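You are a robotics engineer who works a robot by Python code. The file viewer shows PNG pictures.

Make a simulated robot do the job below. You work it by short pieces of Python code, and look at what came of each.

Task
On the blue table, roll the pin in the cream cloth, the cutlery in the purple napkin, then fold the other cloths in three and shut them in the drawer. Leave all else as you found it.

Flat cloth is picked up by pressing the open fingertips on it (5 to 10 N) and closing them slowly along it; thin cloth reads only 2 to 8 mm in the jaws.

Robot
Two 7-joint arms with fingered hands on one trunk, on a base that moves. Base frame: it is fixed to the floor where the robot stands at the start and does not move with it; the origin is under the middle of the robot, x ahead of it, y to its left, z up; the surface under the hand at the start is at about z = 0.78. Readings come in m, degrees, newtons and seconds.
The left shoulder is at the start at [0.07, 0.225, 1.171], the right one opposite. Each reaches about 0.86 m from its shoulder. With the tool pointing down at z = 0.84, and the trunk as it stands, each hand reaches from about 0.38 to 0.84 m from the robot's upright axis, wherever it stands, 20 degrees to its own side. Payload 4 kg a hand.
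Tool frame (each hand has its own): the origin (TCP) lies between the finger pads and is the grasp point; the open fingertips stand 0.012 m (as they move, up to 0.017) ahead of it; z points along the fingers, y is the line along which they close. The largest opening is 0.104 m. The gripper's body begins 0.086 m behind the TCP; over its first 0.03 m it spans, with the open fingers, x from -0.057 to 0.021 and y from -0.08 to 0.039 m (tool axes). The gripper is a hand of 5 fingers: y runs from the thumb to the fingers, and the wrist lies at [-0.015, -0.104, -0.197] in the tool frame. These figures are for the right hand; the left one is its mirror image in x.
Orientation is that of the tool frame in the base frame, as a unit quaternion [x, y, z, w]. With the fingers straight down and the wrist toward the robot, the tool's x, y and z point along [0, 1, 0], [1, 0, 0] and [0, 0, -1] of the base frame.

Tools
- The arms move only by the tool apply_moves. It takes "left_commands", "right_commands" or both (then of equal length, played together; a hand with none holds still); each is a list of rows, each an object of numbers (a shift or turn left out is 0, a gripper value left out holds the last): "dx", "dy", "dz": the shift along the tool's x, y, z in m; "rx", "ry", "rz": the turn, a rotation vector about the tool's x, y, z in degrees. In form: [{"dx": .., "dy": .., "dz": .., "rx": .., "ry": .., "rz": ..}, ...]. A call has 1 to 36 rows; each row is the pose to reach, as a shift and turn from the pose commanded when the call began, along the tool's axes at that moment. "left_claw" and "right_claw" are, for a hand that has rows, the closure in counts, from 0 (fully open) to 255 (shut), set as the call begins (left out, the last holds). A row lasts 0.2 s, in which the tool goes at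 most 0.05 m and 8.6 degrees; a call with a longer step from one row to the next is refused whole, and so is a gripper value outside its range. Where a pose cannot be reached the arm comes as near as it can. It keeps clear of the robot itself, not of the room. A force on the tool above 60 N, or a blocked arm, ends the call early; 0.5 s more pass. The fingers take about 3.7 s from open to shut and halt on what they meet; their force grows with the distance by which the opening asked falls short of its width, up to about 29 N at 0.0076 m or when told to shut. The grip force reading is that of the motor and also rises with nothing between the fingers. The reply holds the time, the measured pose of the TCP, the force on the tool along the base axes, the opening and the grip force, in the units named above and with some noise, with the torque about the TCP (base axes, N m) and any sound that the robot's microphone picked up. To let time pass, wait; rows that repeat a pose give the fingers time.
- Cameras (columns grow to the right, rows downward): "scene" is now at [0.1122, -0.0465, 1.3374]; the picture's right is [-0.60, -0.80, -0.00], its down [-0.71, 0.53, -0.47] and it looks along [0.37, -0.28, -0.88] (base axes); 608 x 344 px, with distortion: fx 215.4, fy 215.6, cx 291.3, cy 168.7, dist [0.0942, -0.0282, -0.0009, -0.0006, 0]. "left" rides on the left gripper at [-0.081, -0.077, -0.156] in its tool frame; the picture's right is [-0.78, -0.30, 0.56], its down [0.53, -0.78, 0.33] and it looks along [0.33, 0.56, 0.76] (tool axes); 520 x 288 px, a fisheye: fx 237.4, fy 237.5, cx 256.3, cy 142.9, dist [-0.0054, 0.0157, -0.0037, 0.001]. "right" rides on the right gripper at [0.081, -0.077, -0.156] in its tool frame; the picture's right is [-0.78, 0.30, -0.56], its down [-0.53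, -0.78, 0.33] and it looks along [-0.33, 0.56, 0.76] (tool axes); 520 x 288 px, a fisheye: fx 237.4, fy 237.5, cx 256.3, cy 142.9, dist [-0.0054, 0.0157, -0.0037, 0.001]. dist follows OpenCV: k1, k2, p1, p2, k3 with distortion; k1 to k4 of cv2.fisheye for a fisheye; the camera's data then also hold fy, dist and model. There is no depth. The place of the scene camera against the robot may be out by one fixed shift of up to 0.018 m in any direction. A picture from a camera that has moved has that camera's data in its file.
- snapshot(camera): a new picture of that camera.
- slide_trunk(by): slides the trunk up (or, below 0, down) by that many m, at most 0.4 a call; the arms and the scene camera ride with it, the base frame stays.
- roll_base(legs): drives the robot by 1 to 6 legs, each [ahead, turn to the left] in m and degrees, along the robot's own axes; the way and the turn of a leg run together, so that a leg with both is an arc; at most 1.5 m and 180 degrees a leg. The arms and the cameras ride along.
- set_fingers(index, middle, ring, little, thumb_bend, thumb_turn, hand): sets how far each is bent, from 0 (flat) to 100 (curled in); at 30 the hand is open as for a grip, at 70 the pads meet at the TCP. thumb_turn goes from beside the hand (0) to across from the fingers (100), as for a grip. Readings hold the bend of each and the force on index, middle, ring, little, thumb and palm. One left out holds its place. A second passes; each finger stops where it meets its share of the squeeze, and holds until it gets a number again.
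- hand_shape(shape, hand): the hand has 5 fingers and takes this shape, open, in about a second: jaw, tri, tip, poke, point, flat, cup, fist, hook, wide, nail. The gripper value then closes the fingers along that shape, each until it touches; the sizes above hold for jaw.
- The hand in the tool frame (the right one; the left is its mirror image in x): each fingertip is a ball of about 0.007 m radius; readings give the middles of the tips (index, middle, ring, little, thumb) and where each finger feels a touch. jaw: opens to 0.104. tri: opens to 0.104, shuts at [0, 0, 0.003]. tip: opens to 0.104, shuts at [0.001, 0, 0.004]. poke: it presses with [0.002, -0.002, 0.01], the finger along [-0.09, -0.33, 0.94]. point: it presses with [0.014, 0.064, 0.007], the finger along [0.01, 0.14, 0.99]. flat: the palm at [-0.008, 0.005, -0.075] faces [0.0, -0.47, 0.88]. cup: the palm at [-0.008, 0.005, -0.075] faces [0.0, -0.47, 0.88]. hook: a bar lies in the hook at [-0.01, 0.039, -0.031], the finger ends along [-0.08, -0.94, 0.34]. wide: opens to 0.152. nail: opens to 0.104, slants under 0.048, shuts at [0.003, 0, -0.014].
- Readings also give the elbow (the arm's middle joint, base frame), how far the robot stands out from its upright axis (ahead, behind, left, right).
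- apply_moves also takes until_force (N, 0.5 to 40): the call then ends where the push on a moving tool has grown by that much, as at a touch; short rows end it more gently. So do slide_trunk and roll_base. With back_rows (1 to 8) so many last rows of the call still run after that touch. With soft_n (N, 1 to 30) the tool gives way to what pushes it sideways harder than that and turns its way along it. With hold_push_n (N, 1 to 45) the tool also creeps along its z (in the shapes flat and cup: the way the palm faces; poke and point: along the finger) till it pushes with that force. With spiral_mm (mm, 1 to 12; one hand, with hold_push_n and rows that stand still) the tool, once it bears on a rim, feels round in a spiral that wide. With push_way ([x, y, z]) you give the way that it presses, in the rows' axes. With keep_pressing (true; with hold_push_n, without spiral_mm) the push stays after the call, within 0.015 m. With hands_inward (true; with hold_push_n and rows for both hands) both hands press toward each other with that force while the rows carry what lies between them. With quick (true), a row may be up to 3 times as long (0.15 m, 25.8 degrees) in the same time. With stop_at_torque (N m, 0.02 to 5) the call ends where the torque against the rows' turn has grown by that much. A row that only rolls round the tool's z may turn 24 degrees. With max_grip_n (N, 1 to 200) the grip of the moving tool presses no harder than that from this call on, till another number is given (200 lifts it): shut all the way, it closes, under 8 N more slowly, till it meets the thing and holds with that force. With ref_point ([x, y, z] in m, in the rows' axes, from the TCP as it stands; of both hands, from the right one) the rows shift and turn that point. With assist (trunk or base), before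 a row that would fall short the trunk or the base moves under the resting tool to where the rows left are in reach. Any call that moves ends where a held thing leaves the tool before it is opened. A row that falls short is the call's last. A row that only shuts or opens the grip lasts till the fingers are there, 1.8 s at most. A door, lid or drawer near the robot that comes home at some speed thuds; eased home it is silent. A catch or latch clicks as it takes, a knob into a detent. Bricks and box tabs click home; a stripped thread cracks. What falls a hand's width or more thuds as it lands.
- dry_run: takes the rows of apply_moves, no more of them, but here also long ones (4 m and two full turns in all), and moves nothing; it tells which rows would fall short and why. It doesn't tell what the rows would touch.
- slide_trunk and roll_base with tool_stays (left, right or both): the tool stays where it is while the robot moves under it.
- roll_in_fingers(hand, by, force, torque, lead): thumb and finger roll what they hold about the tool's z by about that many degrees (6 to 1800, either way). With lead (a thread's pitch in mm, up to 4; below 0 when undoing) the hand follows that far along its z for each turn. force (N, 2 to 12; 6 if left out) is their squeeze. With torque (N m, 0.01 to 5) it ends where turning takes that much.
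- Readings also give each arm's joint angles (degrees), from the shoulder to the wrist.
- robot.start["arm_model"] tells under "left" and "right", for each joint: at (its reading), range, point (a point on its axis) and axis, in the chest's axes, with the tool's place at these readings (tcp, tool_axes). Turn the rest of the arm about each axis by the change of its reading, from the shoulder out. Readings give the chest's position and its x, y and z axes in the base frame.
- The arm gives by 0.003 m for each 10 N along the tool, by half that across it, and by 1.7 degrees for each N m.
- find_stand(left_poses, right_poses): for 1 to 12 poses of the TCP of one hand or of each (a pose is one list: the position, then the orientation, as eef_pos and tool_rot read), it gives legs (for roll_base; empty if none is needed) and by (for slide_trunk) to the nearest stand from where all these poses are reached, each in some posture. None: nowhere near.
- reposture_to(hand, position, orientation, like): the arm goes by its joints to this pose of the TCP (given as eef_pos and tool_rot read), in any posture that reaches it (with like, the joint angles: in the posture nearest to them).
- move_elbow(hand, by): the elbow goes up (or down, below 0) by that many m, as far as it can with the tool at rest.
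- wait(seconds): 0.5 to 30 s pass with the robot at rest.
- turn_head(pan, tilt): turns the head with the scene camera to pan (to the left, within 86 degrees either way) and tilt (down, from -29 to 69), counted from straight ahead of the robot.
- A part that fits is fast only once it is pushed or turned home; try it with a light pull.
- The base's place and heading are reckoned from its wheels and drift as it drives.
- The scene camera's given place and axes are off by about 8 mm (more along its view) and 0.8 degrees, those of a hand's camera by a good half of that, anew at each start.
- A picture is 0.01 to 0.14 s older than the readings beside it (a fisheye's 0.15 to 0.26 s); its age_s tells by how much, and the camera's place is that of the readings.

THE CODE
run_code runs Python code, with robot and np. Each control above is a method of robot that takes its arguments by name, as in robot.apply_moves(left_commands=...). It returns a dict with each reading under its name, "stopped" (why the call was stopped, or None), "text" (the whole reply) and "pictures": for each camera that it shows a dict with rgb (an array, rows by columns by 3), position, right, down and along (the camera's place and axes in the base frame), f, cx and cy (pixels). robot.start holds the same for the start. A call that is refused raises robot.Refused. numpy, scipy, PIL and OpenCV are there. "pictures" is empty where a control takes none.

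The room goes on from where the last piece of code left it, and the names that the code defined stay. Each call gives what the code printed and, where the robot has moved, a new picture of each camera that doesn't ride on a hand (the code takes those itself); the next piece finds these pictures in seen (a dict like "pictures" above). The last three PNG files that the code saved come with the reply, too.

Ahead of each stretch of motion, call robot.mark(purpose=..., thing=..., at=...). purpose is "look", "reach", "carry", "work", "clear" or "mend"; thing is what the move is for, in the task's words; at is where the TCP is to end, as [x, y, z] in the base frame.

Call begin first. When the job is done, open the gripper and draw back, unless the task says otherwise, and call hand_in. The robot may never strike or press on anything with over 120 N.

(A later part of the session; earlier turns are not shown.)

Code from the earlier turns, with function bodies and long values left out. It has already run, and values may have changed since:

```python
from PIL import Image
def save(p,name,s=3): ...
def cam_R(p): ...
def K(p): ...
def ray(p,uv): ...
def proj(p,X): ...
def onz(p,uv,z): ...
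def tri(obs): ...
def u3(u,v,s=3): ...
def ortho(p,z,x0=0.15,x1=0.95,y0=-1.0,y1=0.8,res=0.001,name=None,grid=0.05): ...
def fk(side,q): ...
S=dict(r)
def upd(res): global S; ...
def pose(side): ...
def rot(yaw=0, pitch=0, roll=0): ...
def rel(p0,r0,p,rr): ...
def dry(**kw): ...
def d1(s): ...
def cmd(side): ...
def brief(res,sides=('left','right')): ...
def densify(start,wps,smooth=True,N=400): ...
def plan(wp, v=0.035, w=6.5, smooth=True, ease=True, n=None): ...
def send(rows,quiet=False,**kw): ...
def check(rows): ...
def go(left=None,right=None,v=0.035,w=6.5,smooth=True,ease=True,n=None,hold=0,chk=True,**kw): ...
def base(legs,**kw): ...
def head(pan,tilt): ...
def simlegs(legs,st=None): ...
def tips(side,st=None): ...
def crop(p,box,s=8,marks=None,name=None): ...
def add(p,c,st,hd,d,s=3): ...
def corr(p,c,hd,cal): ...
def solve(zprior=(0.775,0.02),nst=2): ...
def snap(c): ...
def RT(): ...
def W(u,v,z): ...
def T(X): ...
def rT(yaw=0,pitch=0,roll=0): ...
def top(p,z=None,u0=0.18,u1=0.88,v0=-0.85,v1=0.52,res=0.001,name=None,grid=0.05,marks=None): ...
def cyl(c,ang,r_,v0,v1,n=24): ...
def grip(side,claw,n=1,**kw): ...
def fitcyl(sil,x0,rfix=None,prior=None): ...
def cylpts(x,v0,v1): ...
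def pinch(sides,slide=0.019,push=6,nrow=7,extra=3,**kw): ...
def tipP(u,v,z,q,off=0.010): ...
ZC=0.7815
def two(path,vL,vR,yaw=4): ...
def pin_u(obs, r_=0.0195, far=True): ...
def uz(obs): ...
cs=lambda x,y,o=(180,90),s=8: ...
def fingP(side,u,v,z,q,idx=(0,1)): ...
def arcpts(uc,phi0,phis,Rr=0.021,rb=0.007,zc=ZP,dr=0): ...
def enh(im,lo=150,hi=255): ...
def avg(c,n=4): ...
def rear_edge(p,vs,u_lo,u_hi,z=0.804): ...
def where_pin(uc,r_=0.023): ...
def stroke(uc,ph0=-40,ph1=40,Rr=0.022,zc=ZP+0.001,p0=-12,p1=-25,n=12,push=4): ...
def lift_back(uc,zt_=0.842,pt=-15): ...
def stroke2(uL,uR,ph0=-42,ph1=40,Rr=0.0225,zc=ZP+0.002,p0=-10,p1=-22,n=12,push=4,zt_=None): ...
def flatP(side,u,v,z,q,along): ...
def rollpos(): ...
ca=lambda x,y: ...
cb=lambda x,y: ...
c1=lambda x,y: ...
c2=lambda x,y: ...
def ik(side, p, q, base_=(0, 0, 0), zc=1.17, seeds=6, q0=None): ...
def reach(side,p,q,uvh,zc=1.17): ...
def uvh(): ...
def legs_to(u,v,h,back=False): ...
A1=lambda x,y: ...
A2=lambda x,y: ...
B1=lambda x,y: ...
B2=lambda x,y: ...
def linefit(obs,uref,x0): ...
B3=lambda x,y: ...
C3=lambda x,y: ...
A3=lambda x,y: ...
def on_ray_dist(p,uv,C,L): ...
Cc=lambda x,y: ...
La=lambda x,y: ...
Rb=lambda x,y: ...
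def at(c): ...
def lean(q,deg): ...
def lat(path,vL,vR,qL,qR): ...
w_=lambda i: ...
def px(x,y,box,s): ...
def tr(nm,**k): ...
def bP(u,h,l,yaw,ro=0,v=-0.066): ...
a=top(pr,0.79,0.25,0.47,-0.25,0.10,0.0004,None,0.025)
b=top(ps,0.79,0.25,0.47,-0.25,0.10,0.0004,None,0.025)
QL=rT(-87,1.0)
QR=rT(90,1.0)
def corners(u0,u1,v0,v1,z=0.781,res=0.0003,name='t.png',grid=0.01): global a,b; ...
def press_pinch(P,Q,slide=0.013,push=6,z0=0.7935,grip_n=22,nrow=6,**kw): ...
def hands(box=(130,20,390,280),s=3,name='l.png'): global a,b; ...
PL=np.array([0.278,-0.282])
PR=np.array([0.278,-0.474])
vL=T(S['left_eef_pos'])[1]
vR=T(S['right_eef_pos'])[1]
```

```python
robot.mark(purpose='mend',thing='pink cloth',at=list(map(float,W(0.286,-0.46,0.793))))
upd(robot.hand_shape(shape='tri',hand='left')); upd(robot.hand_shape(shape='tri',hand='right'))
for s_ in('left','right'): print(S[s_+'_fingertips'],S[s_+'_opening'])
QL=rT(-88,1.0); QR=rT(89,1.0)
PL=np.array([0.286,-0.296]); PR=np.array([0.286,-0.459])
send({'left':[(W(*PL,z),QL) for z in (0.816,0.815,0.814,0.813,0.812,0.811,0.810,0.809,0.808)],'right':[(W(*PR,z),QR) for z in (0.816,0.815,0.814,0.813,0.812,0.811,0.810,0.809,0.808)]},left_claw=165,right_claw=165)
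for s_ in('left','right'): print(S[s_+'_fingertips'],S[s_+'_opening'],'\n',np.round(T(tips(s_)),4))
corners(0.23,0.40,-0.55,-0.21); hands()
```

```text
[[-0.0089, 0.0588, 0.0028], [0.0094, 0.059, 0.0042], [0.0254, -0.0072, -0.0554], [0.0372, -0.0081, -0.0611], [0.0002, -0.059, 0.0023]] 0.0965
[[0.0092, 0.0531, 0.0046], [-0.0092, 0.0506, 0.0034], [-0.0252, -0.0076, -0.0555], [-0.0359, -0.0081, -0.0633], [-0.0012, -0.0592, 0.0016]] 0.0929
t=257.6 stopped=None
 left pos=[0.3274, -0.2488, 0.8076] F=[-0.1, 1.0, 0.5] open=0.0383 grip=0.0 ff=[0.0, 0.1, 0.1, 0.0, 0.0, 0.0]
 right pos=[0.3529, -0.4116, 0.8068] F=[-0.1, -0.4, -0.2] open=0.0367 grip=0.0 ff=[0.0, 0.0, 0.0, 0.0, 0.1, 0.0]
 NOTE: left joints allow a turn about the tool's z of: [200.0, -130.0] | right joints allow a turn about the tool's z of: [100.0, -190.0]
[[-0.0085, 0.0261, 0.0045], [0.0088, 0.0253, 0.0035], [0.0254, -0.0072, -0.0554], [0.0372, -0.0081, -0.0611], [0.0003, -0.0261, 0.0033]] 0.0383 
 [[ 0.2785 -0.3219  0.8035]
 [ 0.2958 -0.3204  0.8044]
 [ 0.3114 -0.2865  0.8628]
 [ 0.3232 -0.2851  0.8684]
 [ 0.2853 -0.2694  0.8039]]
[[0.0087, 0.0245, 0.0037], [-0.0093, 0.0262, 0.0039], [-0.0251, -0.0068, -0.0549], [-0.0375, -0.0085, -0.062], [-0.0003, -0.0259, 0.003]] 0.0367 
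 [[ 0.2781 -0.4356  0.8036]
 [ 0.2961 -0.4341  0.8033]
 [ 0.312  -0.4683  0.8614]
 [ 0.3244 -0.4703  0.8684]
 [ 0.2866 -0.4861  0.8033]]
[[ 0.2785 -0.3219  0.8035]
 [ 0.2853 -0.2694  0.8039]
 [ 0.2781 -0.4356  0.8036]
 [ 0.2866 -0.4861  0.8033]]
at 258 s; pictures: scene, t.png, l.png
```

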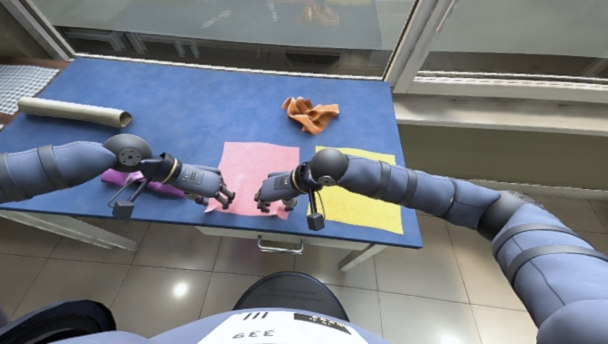

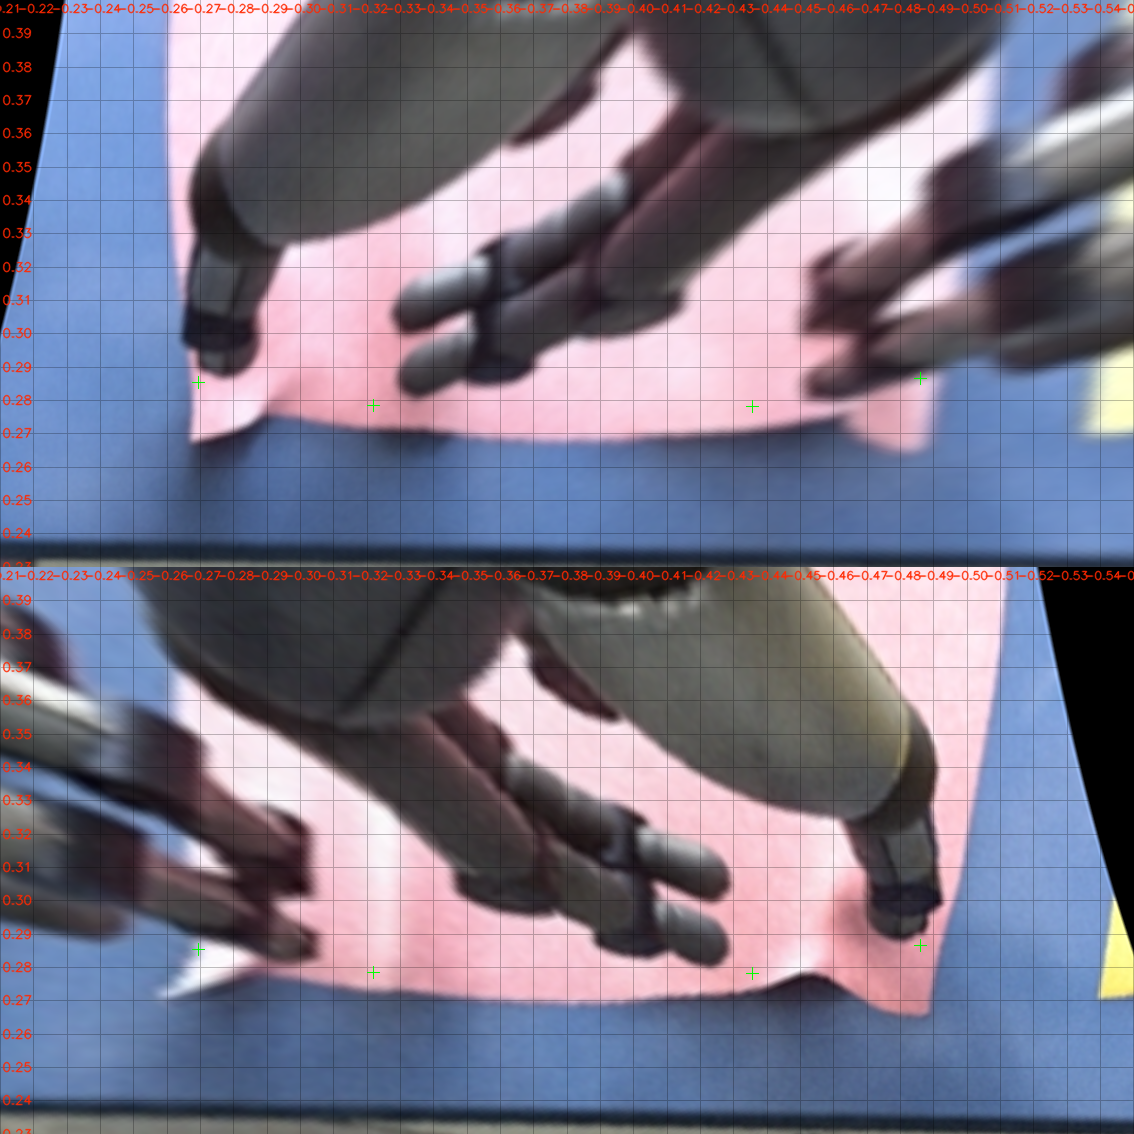

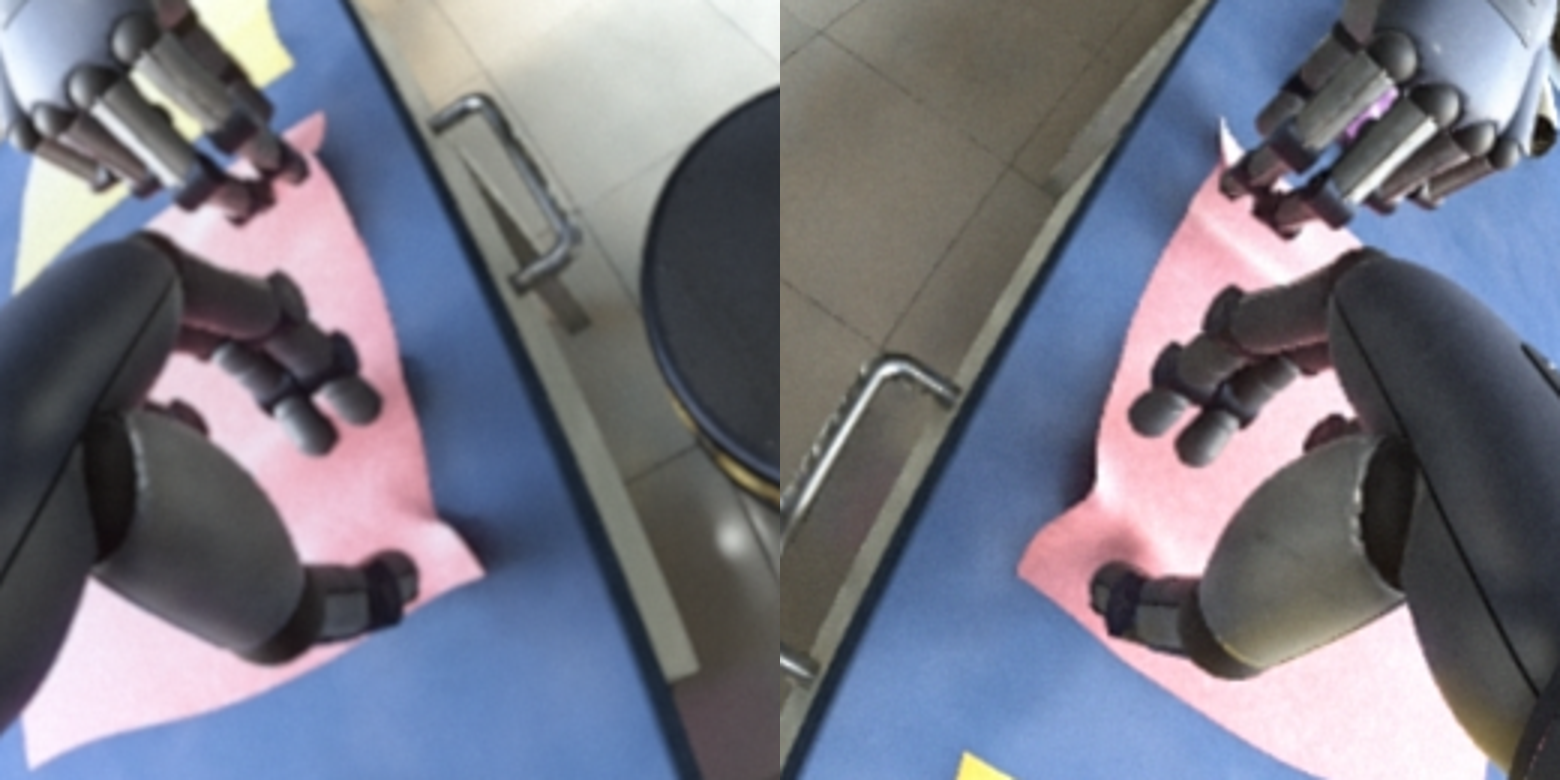

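```python
PL=np.array([0.286,-0.2965]); PR=np.array([0.286,-0.458])
press_pinch(dict(left=PL,right=PR),dict(left=QL,right=QR),push=7,slide=0.018,nrow=6,grip_n=20)
for s_ in('left','right'): print(S[s_+'_fingertips'][:2],S[s_+'_fingertips'][4])
hands((170,100,330,260),5,'l0.png')
robot.mark(purpose='work',thing='pink cloth',at=list(map(float,W(0.40,-0.45,0.806))))
vL=T(S['left_eef_pos'])[1]; vR=T(S['right_eef_pos'])[1]; print(vL,vR)
go(**lat([(0.292,0.026,2)],vL,vR,QL,QR),v=0.008)
for s_ in('left','right'): print(S[s_+'_fingertips'][:2],S[s_+'_fingertips'][4])
hands()
```

```text
t=260.0 stopped=None
 left pos=[0.3276, -0.2516, 0.7912] F=[-0.9, -0.6, 6.8] open=0.0299 grip=3.0 ff=[0.1, 0.0, 0.0, 0.1, 0.2, 0.1]
 right pos=[0.3522, -0.4103, 0.7927] F=[-0.8, -1.7, 6.0] open=0.0371 grip=0.1 ff=[0.0, 0.0, 0.0, 0.0, 0.1, 0.0]
 NOTE: left joints allow a turn about the tool's z of: [200.0, -30.0] | right joints allow a turn about the tool's z of: [110.0, -180.0]
t=262.3 stopped=None
 left pos=[0.3314, -0.2686, 0.791] F=[-1.0, 2.4, 8.9] open=0.0086 grip=20.8 ff=[0.0, 0.0, 0.1, 0.1, 0.1, 0.0]
 right pos=[0.3501, -0.3926, 0.7933] F=[0.2, -3.5, 8.5] open=0.0000 grip=18.2 ff=[0.1, 0.0, 0.0, 0.0, 0.0, 0.0]
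 NOTE: left joints allow a turn about the tool's z of: [200.0, -130.0] | right joints allow a turn about the tool's z of: [110.0, -180.0]
[[-0.009, 0.0102, 0.0025], [0.0081, 0.0082, 0.0031]] [-0.0015, -0.0043, 0.0001]
[[0.0102, 0.0009, 0.0037], [-0.0084, 0.0002, 0.0051]] [0.0003, -0.0118, 0.0037]
-0.31563729382674083 -0.44103911312964056
t=264.0 stopped=None
 left pos=[0.3357, -0.2663, 0.8146] F=[-1.6, -0.5, 0.4] open=0.0052 grip=19.8 ff=[0.0, 0.0, 0.1, 0.1, 0.0, 0.0]
 right pos=[0.3559, -0.3922, 0.8138] F=[-0.5, -1.5, -0.9] open=0.0000 grip=8.5 ff=[0.0, 0.0, 0.0, 0.0, 0.0, 0.1]
 NOTE: left joints allow a turn about the tool's z of: [180.0, -160.0] | right joints allow a turn about the tool's z of: [100.0, -180.0]
[[-0.0076, 0.0103, 0.0038], [0.0077, 0.0084, 0.0034]] [-0.0015, -0.0031, -0.0002]
[[0.0079, 0.0004, 0.0043], [-0.0123, -0.0029, 0.0011]] [0.0006, -0.0036, 0.0004]
at 264 s; pictures: scene, l0.png, l.png
```

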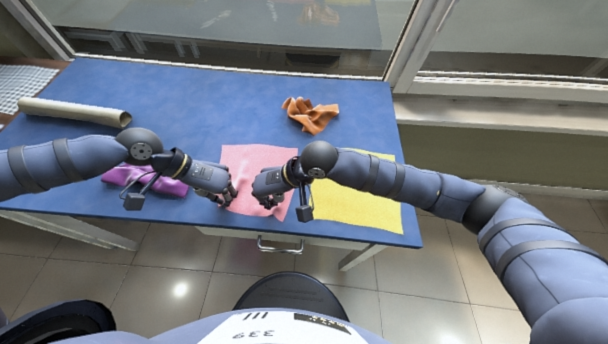

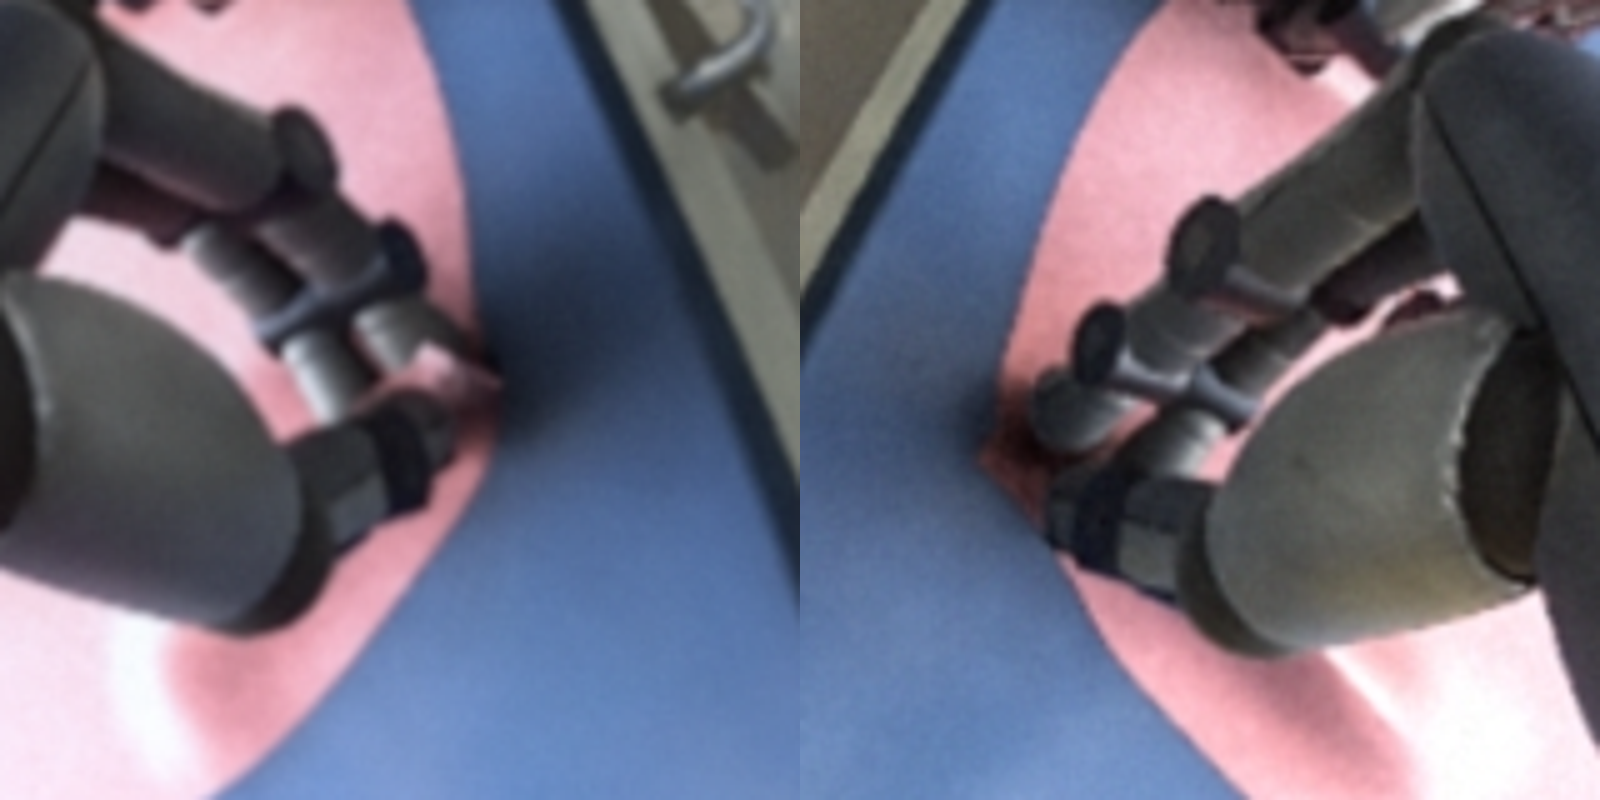

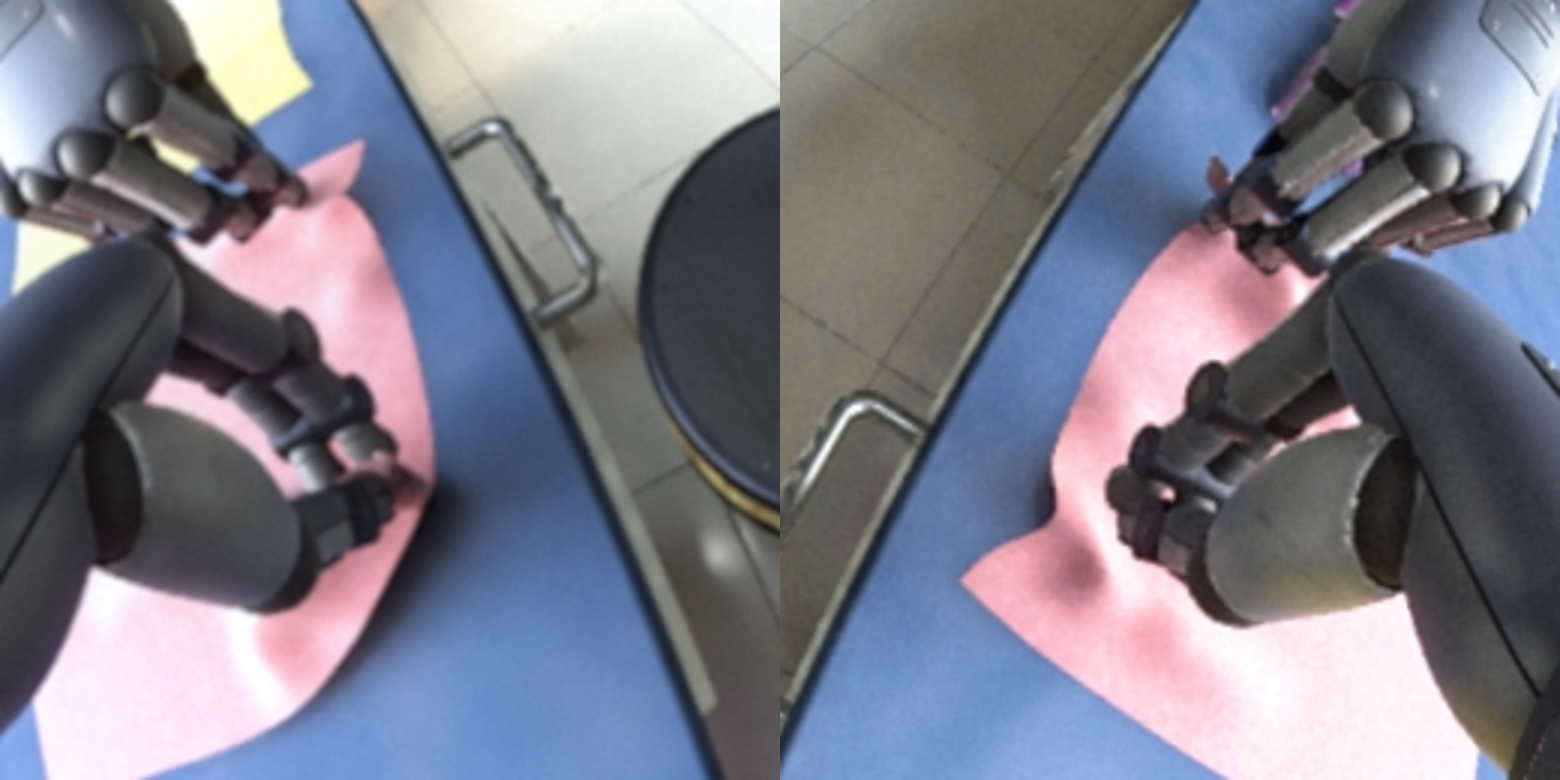

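```python
corners(0.23,0.40,-0.55,-0.21)
a=avg('left',4); b=avg('right',4)
Image.fromarray(np.hstack([crop(a,(190,45,270,125),10),crop(b,(180,140,260,220),10)])).save('l.png')
```

```text
[[ 0.2841 -0.3246  0.8112]
 [ 0.29   -0.311   0.8148]
 [ 0.2845 -0.4409  0.8098]
 [ 0.2918 -0.4451  0.8134]]
at 264 s; pictures: t.png, l.png
```

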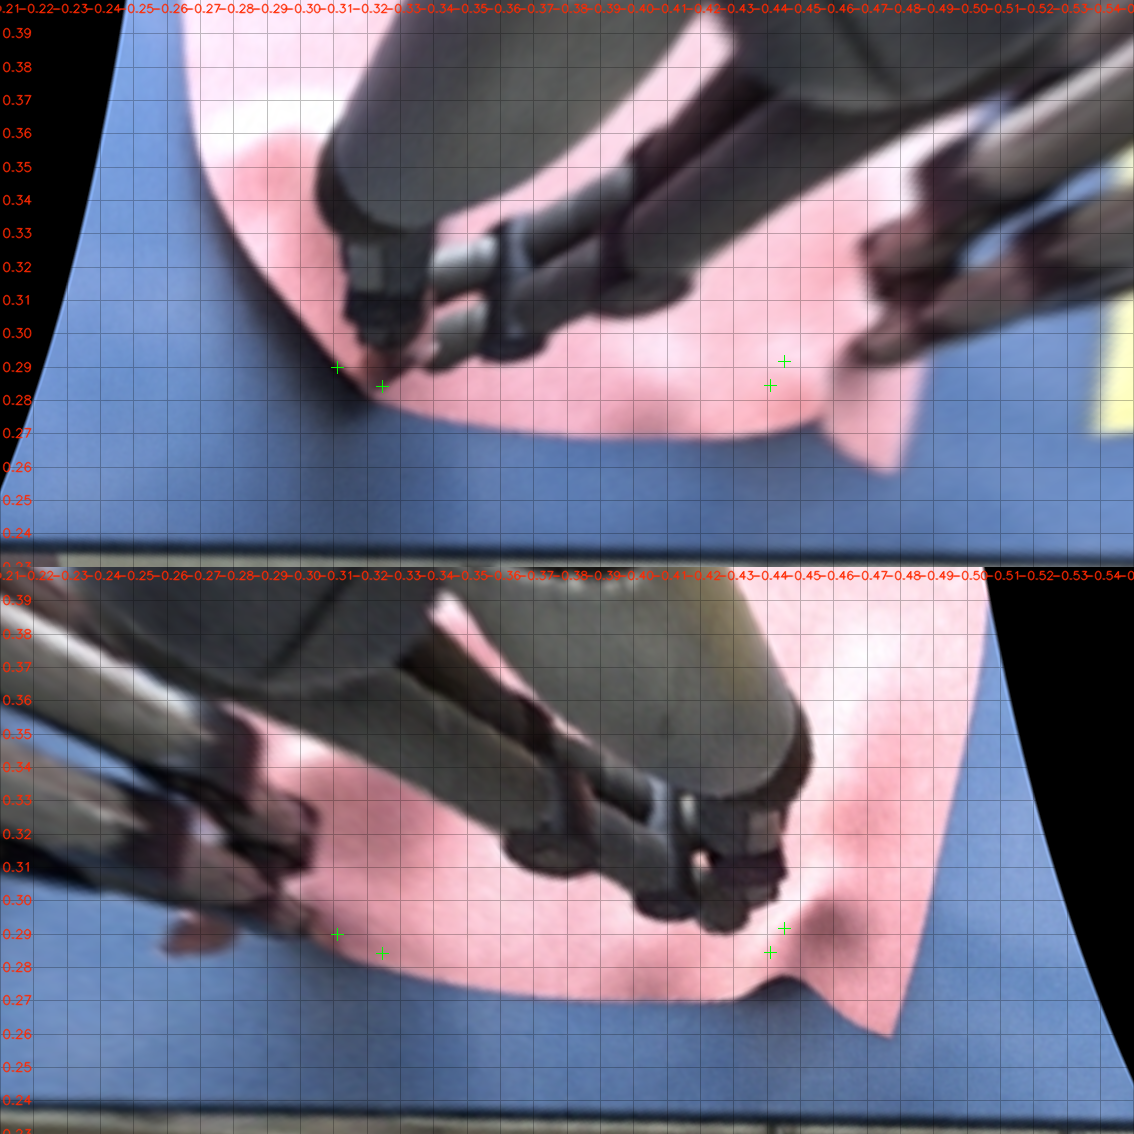

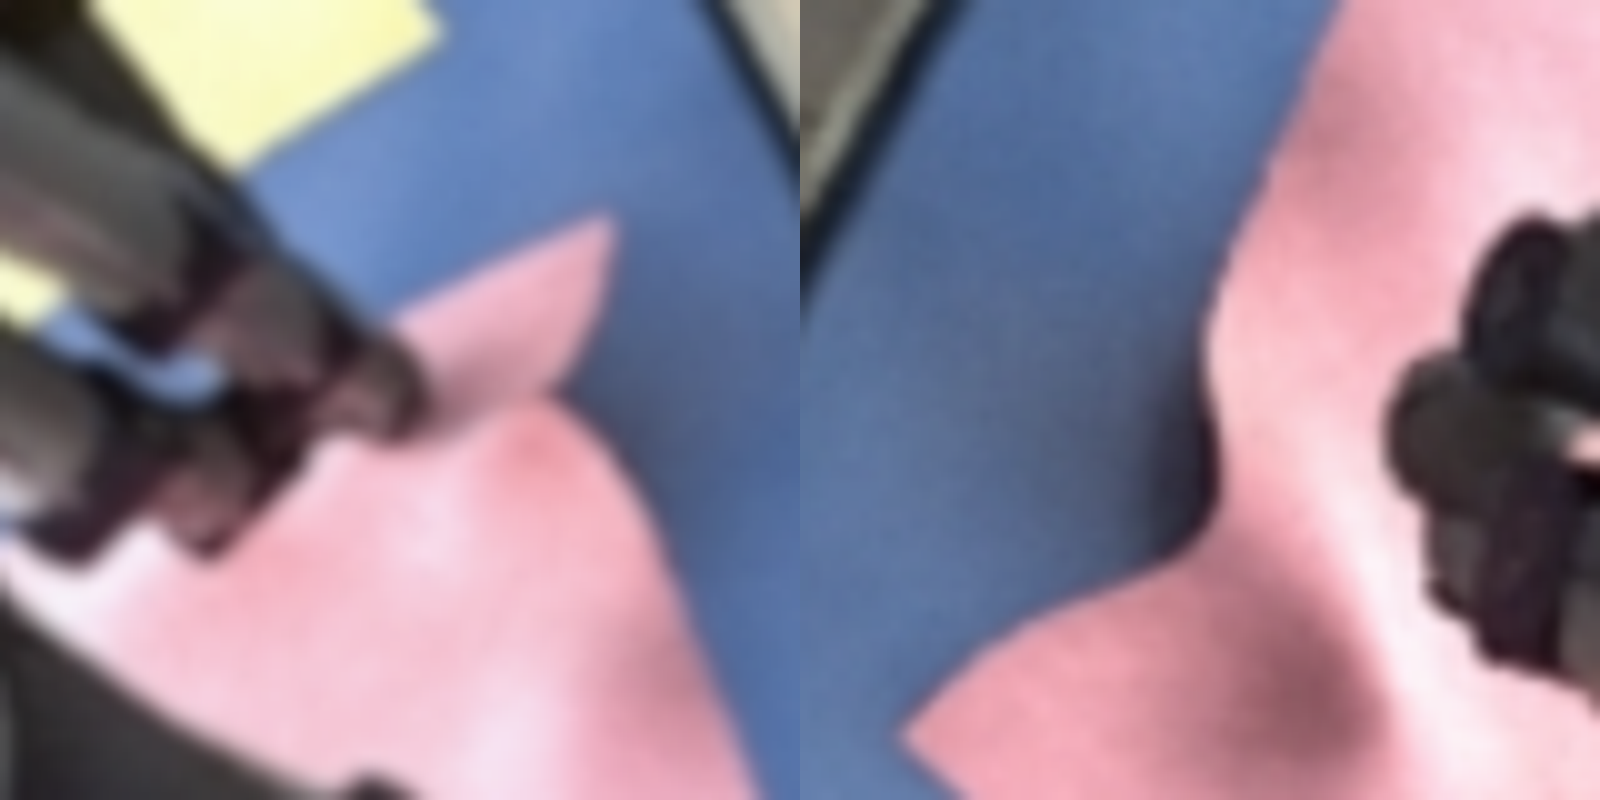

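```python
def t2(nm,l,r_,bl,br,s):
    X,e=tri([(a,px(*l,bl,s)),(b,px(*r_,br,s))]); print(nm,np.round(T(X),4),np.round(e,4))
t2('corner',(612,213),(102,738),(190,45),(180,140),10)
t2('apex',(548,398),(415,530),(190,45),(180,140),10)
t2('apex2',(590,430),(420,490),(190,45),(180,140),10)
for nm,xy in [('valley dark',(510,700)),('foot in',(405,340)),('foot out',(230,620)),('dark2',(545,150))]:
    print(nm,np.round(T(onz(b,px(*xy,(180,140),10),0.782)[0]),4))
top(b,0.782,0.24,0.36,-0.52,-0.36,0.00015,'t.png',0.01);
```

```text
corner [ 0.2581 -0.4773  0.7818] [0.0009 0.0009]
apex [ 0.2747 -0.4491  0.7863] [0.0017 0.0017]
apex2 [ 0.2737 -0.4443  0.7827] [0.0029 0.0029]
valley dark [ 0.2921 -0.4576  0.782 ]
foot in [ 0.2703 -0.4312  0.782 ]
foot out [ 0.2653 -0.4628  0.782 ]
dark2 [ 0.276 -0.406  0.782]
at 264 s; pictures: t.png
```

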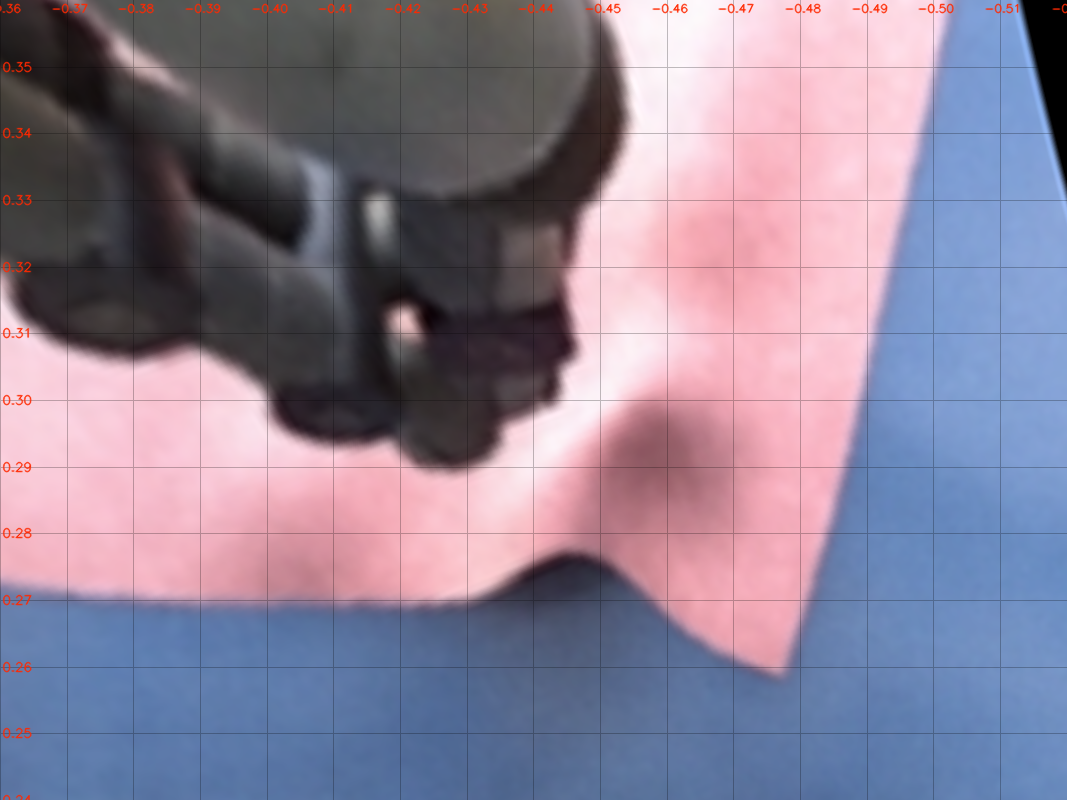

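```python
robot.mark(purpose='mend',thing='pink cloth',at=list(map(float,W(0.285,-0.43,0.793))))
QR=rT(87,0.3); PR=np.array([0.286,-0.442])
send({'right':[(W(*PR,z),QR) for z in (0.8135,0.813,0.812,0.811,0.810,0.808,0.806,0.804)]},right_claw=146,quiet=True)
print(np.round(T(tips('right')),4))
send({'right':[(W(*PR,z),QR) for z in (0.799,0.7935)]},quiet=True)
send({'right':[(W(*PR,0.7935),QR)]*4},hold_push_n=9)
print(np.round(T(tips('right'))[[0,1,4]],4))
b=snap('right'); B=[crop(b,(180,110,300,230),4)]
p,q=cmd('right'); d=q.apply([0,1,0]); d[2]=0
send({'right':[(p+d*0.010*min(1,(i+1)/4),q) for i in range(5)]},hold_push_n=9,right_claw=208)
print(np.round(T(tips('right'))[[0,1,4]],4))
b=avg('right',2); a=avg('left',2); B.append(crop(b,(180,110,300,230),4)); B.append(crop(a,(180,30,300,150),4))
Image.fromarray(np.hstack(B)).save('l.png')
```

```text
[[ 0.2791 -0.4132  0.7988]
 [ 0.2965 -0.4144  0.7986]
 [ 0.3106 -0.451   0.8566]
 [ 0.3224 -0.4528  0.865 ]
 [ 0.2844 -0.473   0.7992]]
t=267.5 stopped=None
 right pos=[0.3499, -0.3935, 0.792] F=[1.1, -2.1, 8.4] open=0.0455 grip=0.0 ff=[0.0, 0.0, 0.0, 0.0, 0.0, 0.0]
 NOTE: right joints allow a turn about the tool's z of: [100.0, -180.0]
[[ 0.279  -0.4123  0.7872]
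 [ 0.2973 -0.4141  0.7884]
 [ 0.2844 -0.4729  0.7902]]
t=269.0 stopped=None
 right pos=[0.3489, -0.3828, 0.7906] F=[0.1, -0.6, 7.6] open=0.0106 grip=2.9 ff=[0.0, 0.0, 0.1, 0.0, 0.1, 0.1]
 NOTE: right joints allow a turn about the tool's z of: [100.0, -180.0]
[[ 0.28   -0.4227  0.789 ]
 [ 0.2964 -0.4245  0.7875]
 [ 0.2855 -0.439   0.7897]]
at 269 s; pictures: scene, l.png
```

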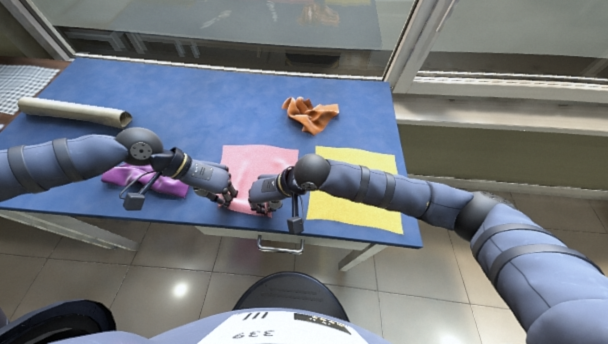

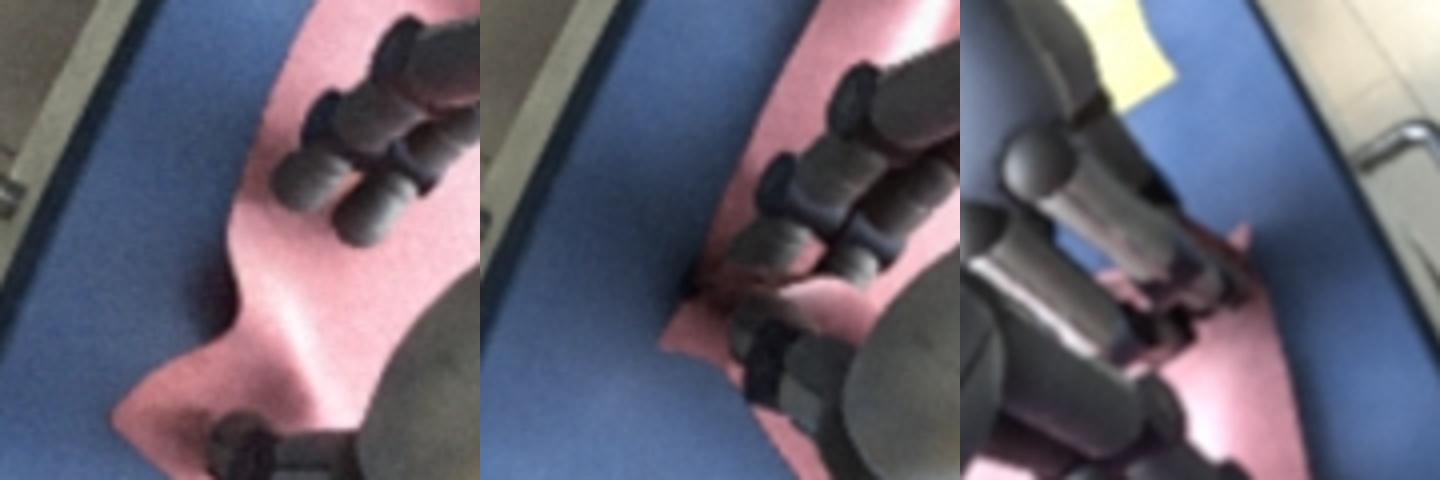

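```python
p,q=cmd('right')
send({'right':[(p,q)]*4},hold_push_n=5,right_claw=255,max_grip_n=18)
print(np.round(T(tips('right'))[[0,1,4]],4))
b=snap('right'); B=[crop(b,(180,110,300,230),4)]
vR=T(S['right_eef_pos'])[1]
robot.mark(purpose='work',thing='pink cloth',at=list(map(float,W(0.40,-0.45,0.806))))
go(right=lat([(0.292,0.026,2)],vL,vR,QL,QR)['right'],v=0.007)
print(np.round(T(tips('right'))[[0,1,4]],4))
b=avg('right',2); a=avg('left',2); B.append(crop(b,(180,110,300,230),4)); B.append(crop(a,(180,30,300,150),4))
Image.fromarray(np.hstack(B)).save('l0.png'); hands()
```

```text
t=270.2 stopped=None
 right pos=[0.3485, -0.3833, 0.791] F=[0.9, -0.7, 5.1] open=0.0049 grip=17.6 ff=[0.0, 0.0, 0.0, 0.0, 0.0, 0.0]
 NOTE: right joints allow a turn about the tool's z of: [100.0, -180.0]
[[ 0.2778 -0.4256  0.7881]
 [ 0.2966 -0.4272  0.7882]
 [ 0.2859 -0.4373  0.7902]]
t=271.9 stopped=None
 right pos=[0.3537, -0.3831, 0.8147] F=[0.2, -1.1, -0.9] open=0.0000 grip=18.4 ff=[0.1, 0.1, 0.1, 0.0, 0.1, 0.0]
 NOTE: right joints allow a turn about the tool's z of: [90.0, -180.0]
[[ 0.2843 -0.4276  0.8118]
 [ 0.3031 -0.4308  0.8111]
 [ 0.291  -0.4385  0.8131]]
at 272 s; pictures: scene, l0.png, l.png
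```

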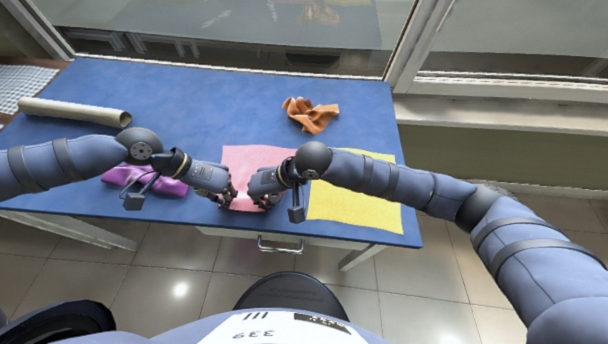

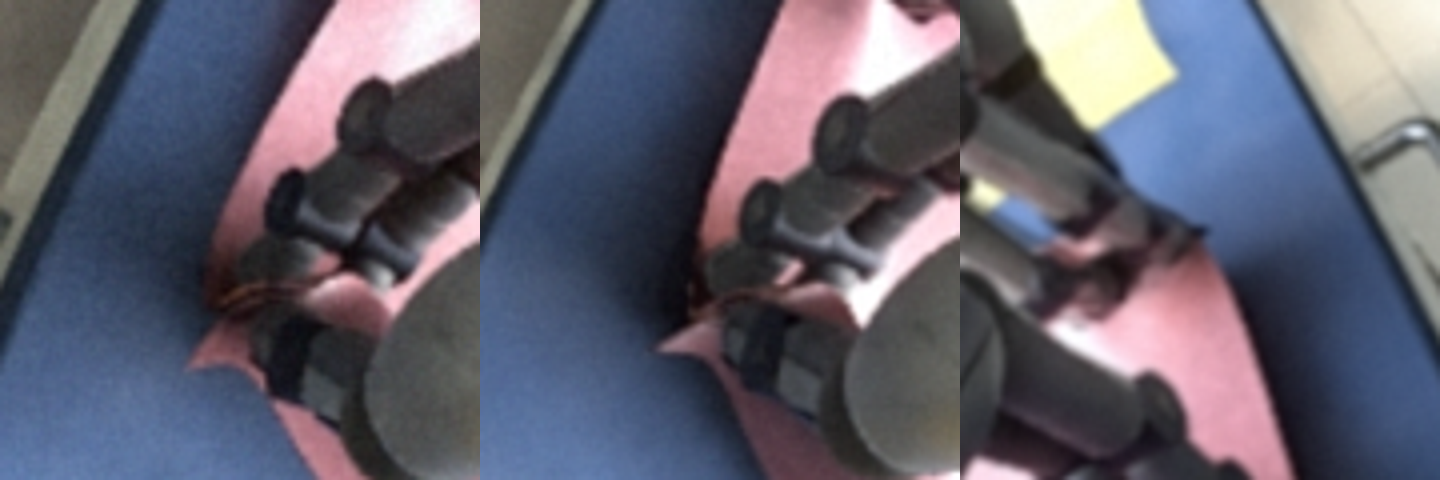

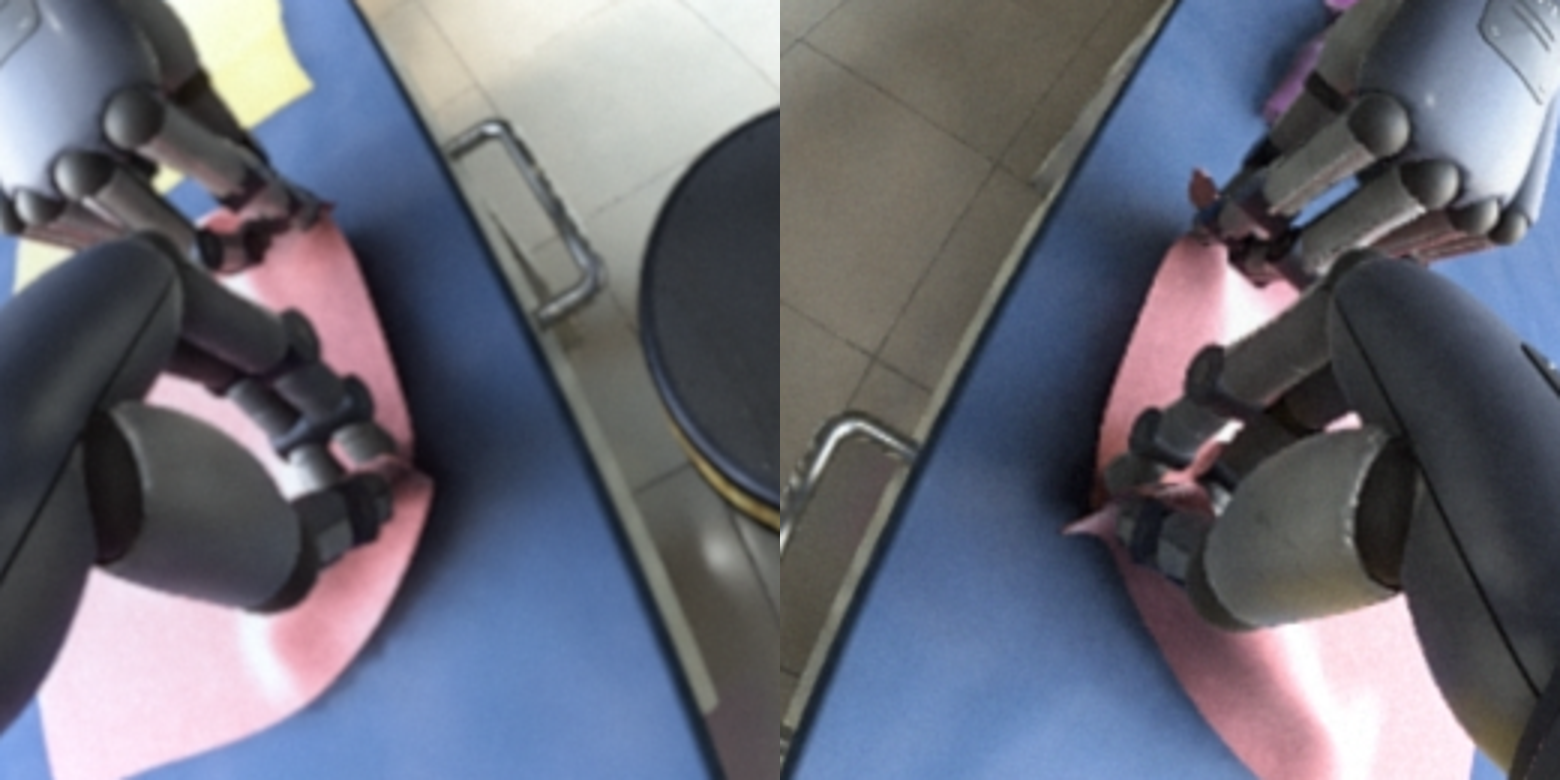

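```python
def arc(path,vL0,vR0,vL1,vR1,qL,qR,duL=0,duR=0):
    n=len(path); f=lambda i:min(1,(i+1)/max(1,n-1))
    return dict(left=[tipP(u+duL*f(i),vL0+(vL1-vL0)*f(i),ZC+h,lean(qL,l),0.004) for i,(u,h,l) in enumerate(path)],
                right=[tipP(u+duR*f(i),vR0+(vR1-vR0)*f(i),ZC+h,lean(qR,l),0.004) for i,(u,h,l) in enumerate(path)])
for Lm in (56,50,45,40):
    wp=arc([(0.312,0.047,0.25*Lm),(0.345,0.057,0.5*Lm),(0.378,0.046,0.8*Lm),(0.397,0.028,Lm)],vL,vR,-0.311,-0.443,QL,QR)
    t=check(plan(wp,0.012,4)); print(Lm,t[:300])
    if 'fall short' not in t: break
go(**wp,v=0.012,w=4)
print(S['left_elbow'],S['right_elbow'])
hands(); ps=avg('scene',3); crop(ps,(190,125,330,225),7,None,'s.png');
```

```text
56 right hand would fall short: row 16 (row 16: the arm is stretched; short by 0.003 m and 1.0 degrees; the last pose is in reach with the trunk moved by -0.05 m; with assist the robot looks for a place from which the rows are in reach)
left fingertips at the last pose, as now bent (base frame): [[0.43
50 every row is in reach
left fingertips at the last pose, as now bent (base frame): [[0.435, -0.257, 0.814], [0.446, -0.252, 0.802], [0.506, -0.229, 0.833], [0.517, -0.227, 0.827], [0.44, -0.243, 0.812]]
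right fingertips at the last pose, as now bent (base frame): [[0.454, -0.374, 0.814], [0.468, -0.3
t=275.5 stopped=None
 left pos=[0.4413, -0.2464, 0.8113] F=[-1.3, -1.3, -1.3] open=0.0029 grip=20.0 ff=[0.0, 0.0, 0.0, 0.0, 0.0, 0.1]
 right pos=[0.462, -0.3775, 0.8116] F=[0.0, -0.3, 2.2] open=0.0000 grip=18.3 ff=[0.0, 0.0, 0.1, 0.0, 0.0, 0.0]
 NOTE: left joints allow a turn about the tool's z of: [20.0, -190.0] | right joints allow a turn about the tool's z of: [130.0, 0.0]
[0.292, -0.099, 1.042] [0.4, -0.644, 1.019]
at 276 s; pictures: scene, l.png, s.png
```

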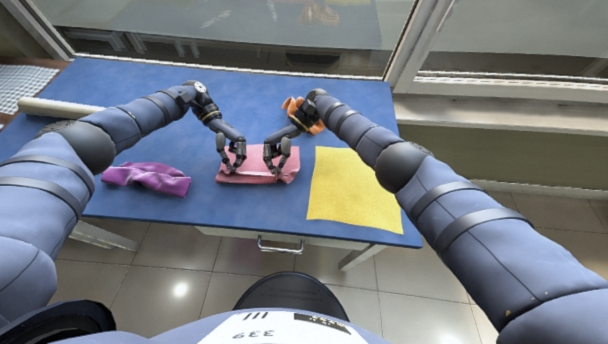

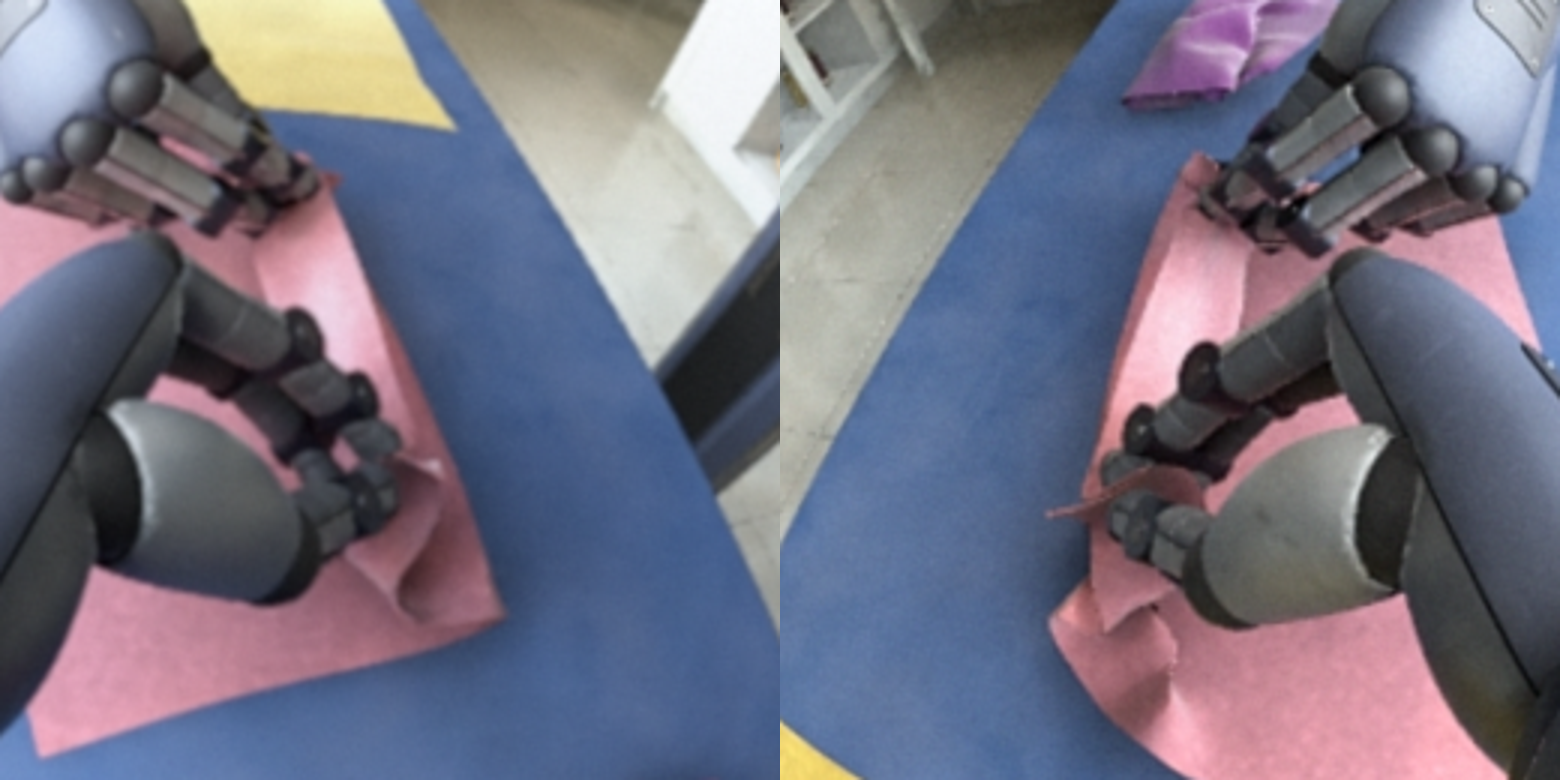

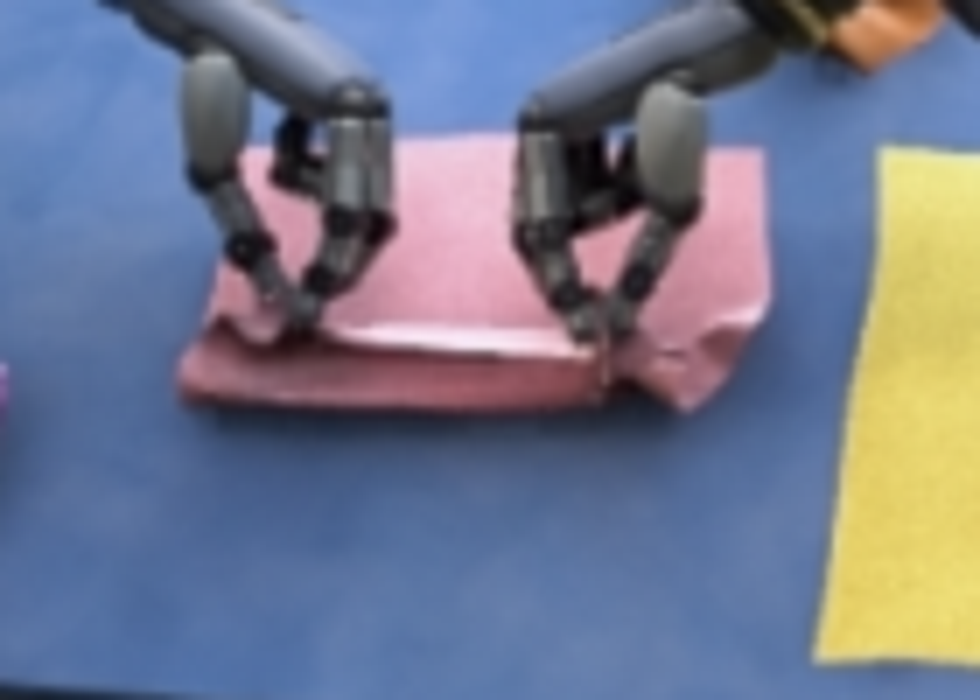

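```python
kw=dict(u0=0.30,u1=0.55,v0=-0.54,v1=-0.22,res=0.0005,grid=0.02,z=0.785)
mk=[T(tips(s_))[i] for s_ in('left','right') for i in(0,1,4)]; print(np.round(mk,4))
a=avg('left',3); b=avg('right',3)
Image.fromarray(np.vstack([np.hstack([top(a,marks=mk,**kw),top(b,marks=mk,**kw)]),np.hstack([top(ps,marks=mk,**kw),top(ps,**dict(kw,z=0.80,grid=0))])])).save('t.png')
Image.fromarray(np.hstack([crop(a,(230,140,320,250),8),crop(b,(205,150,295,260),8)])).save('l.png')
```

```text
[[ 0.3905 -0.3218  0.8144]
 [ 0.4027 -0.3153  0.8036]
 [ 0.3952 -0.3087  0.814 ]
 [ 0.3905 -0.4385  0.8167]
 [ 0.4012 -0.44    0.8038]
 [ 0.3962 -0.4481  0.8121]]
at 276 s; pictures: t.png, l.png
```

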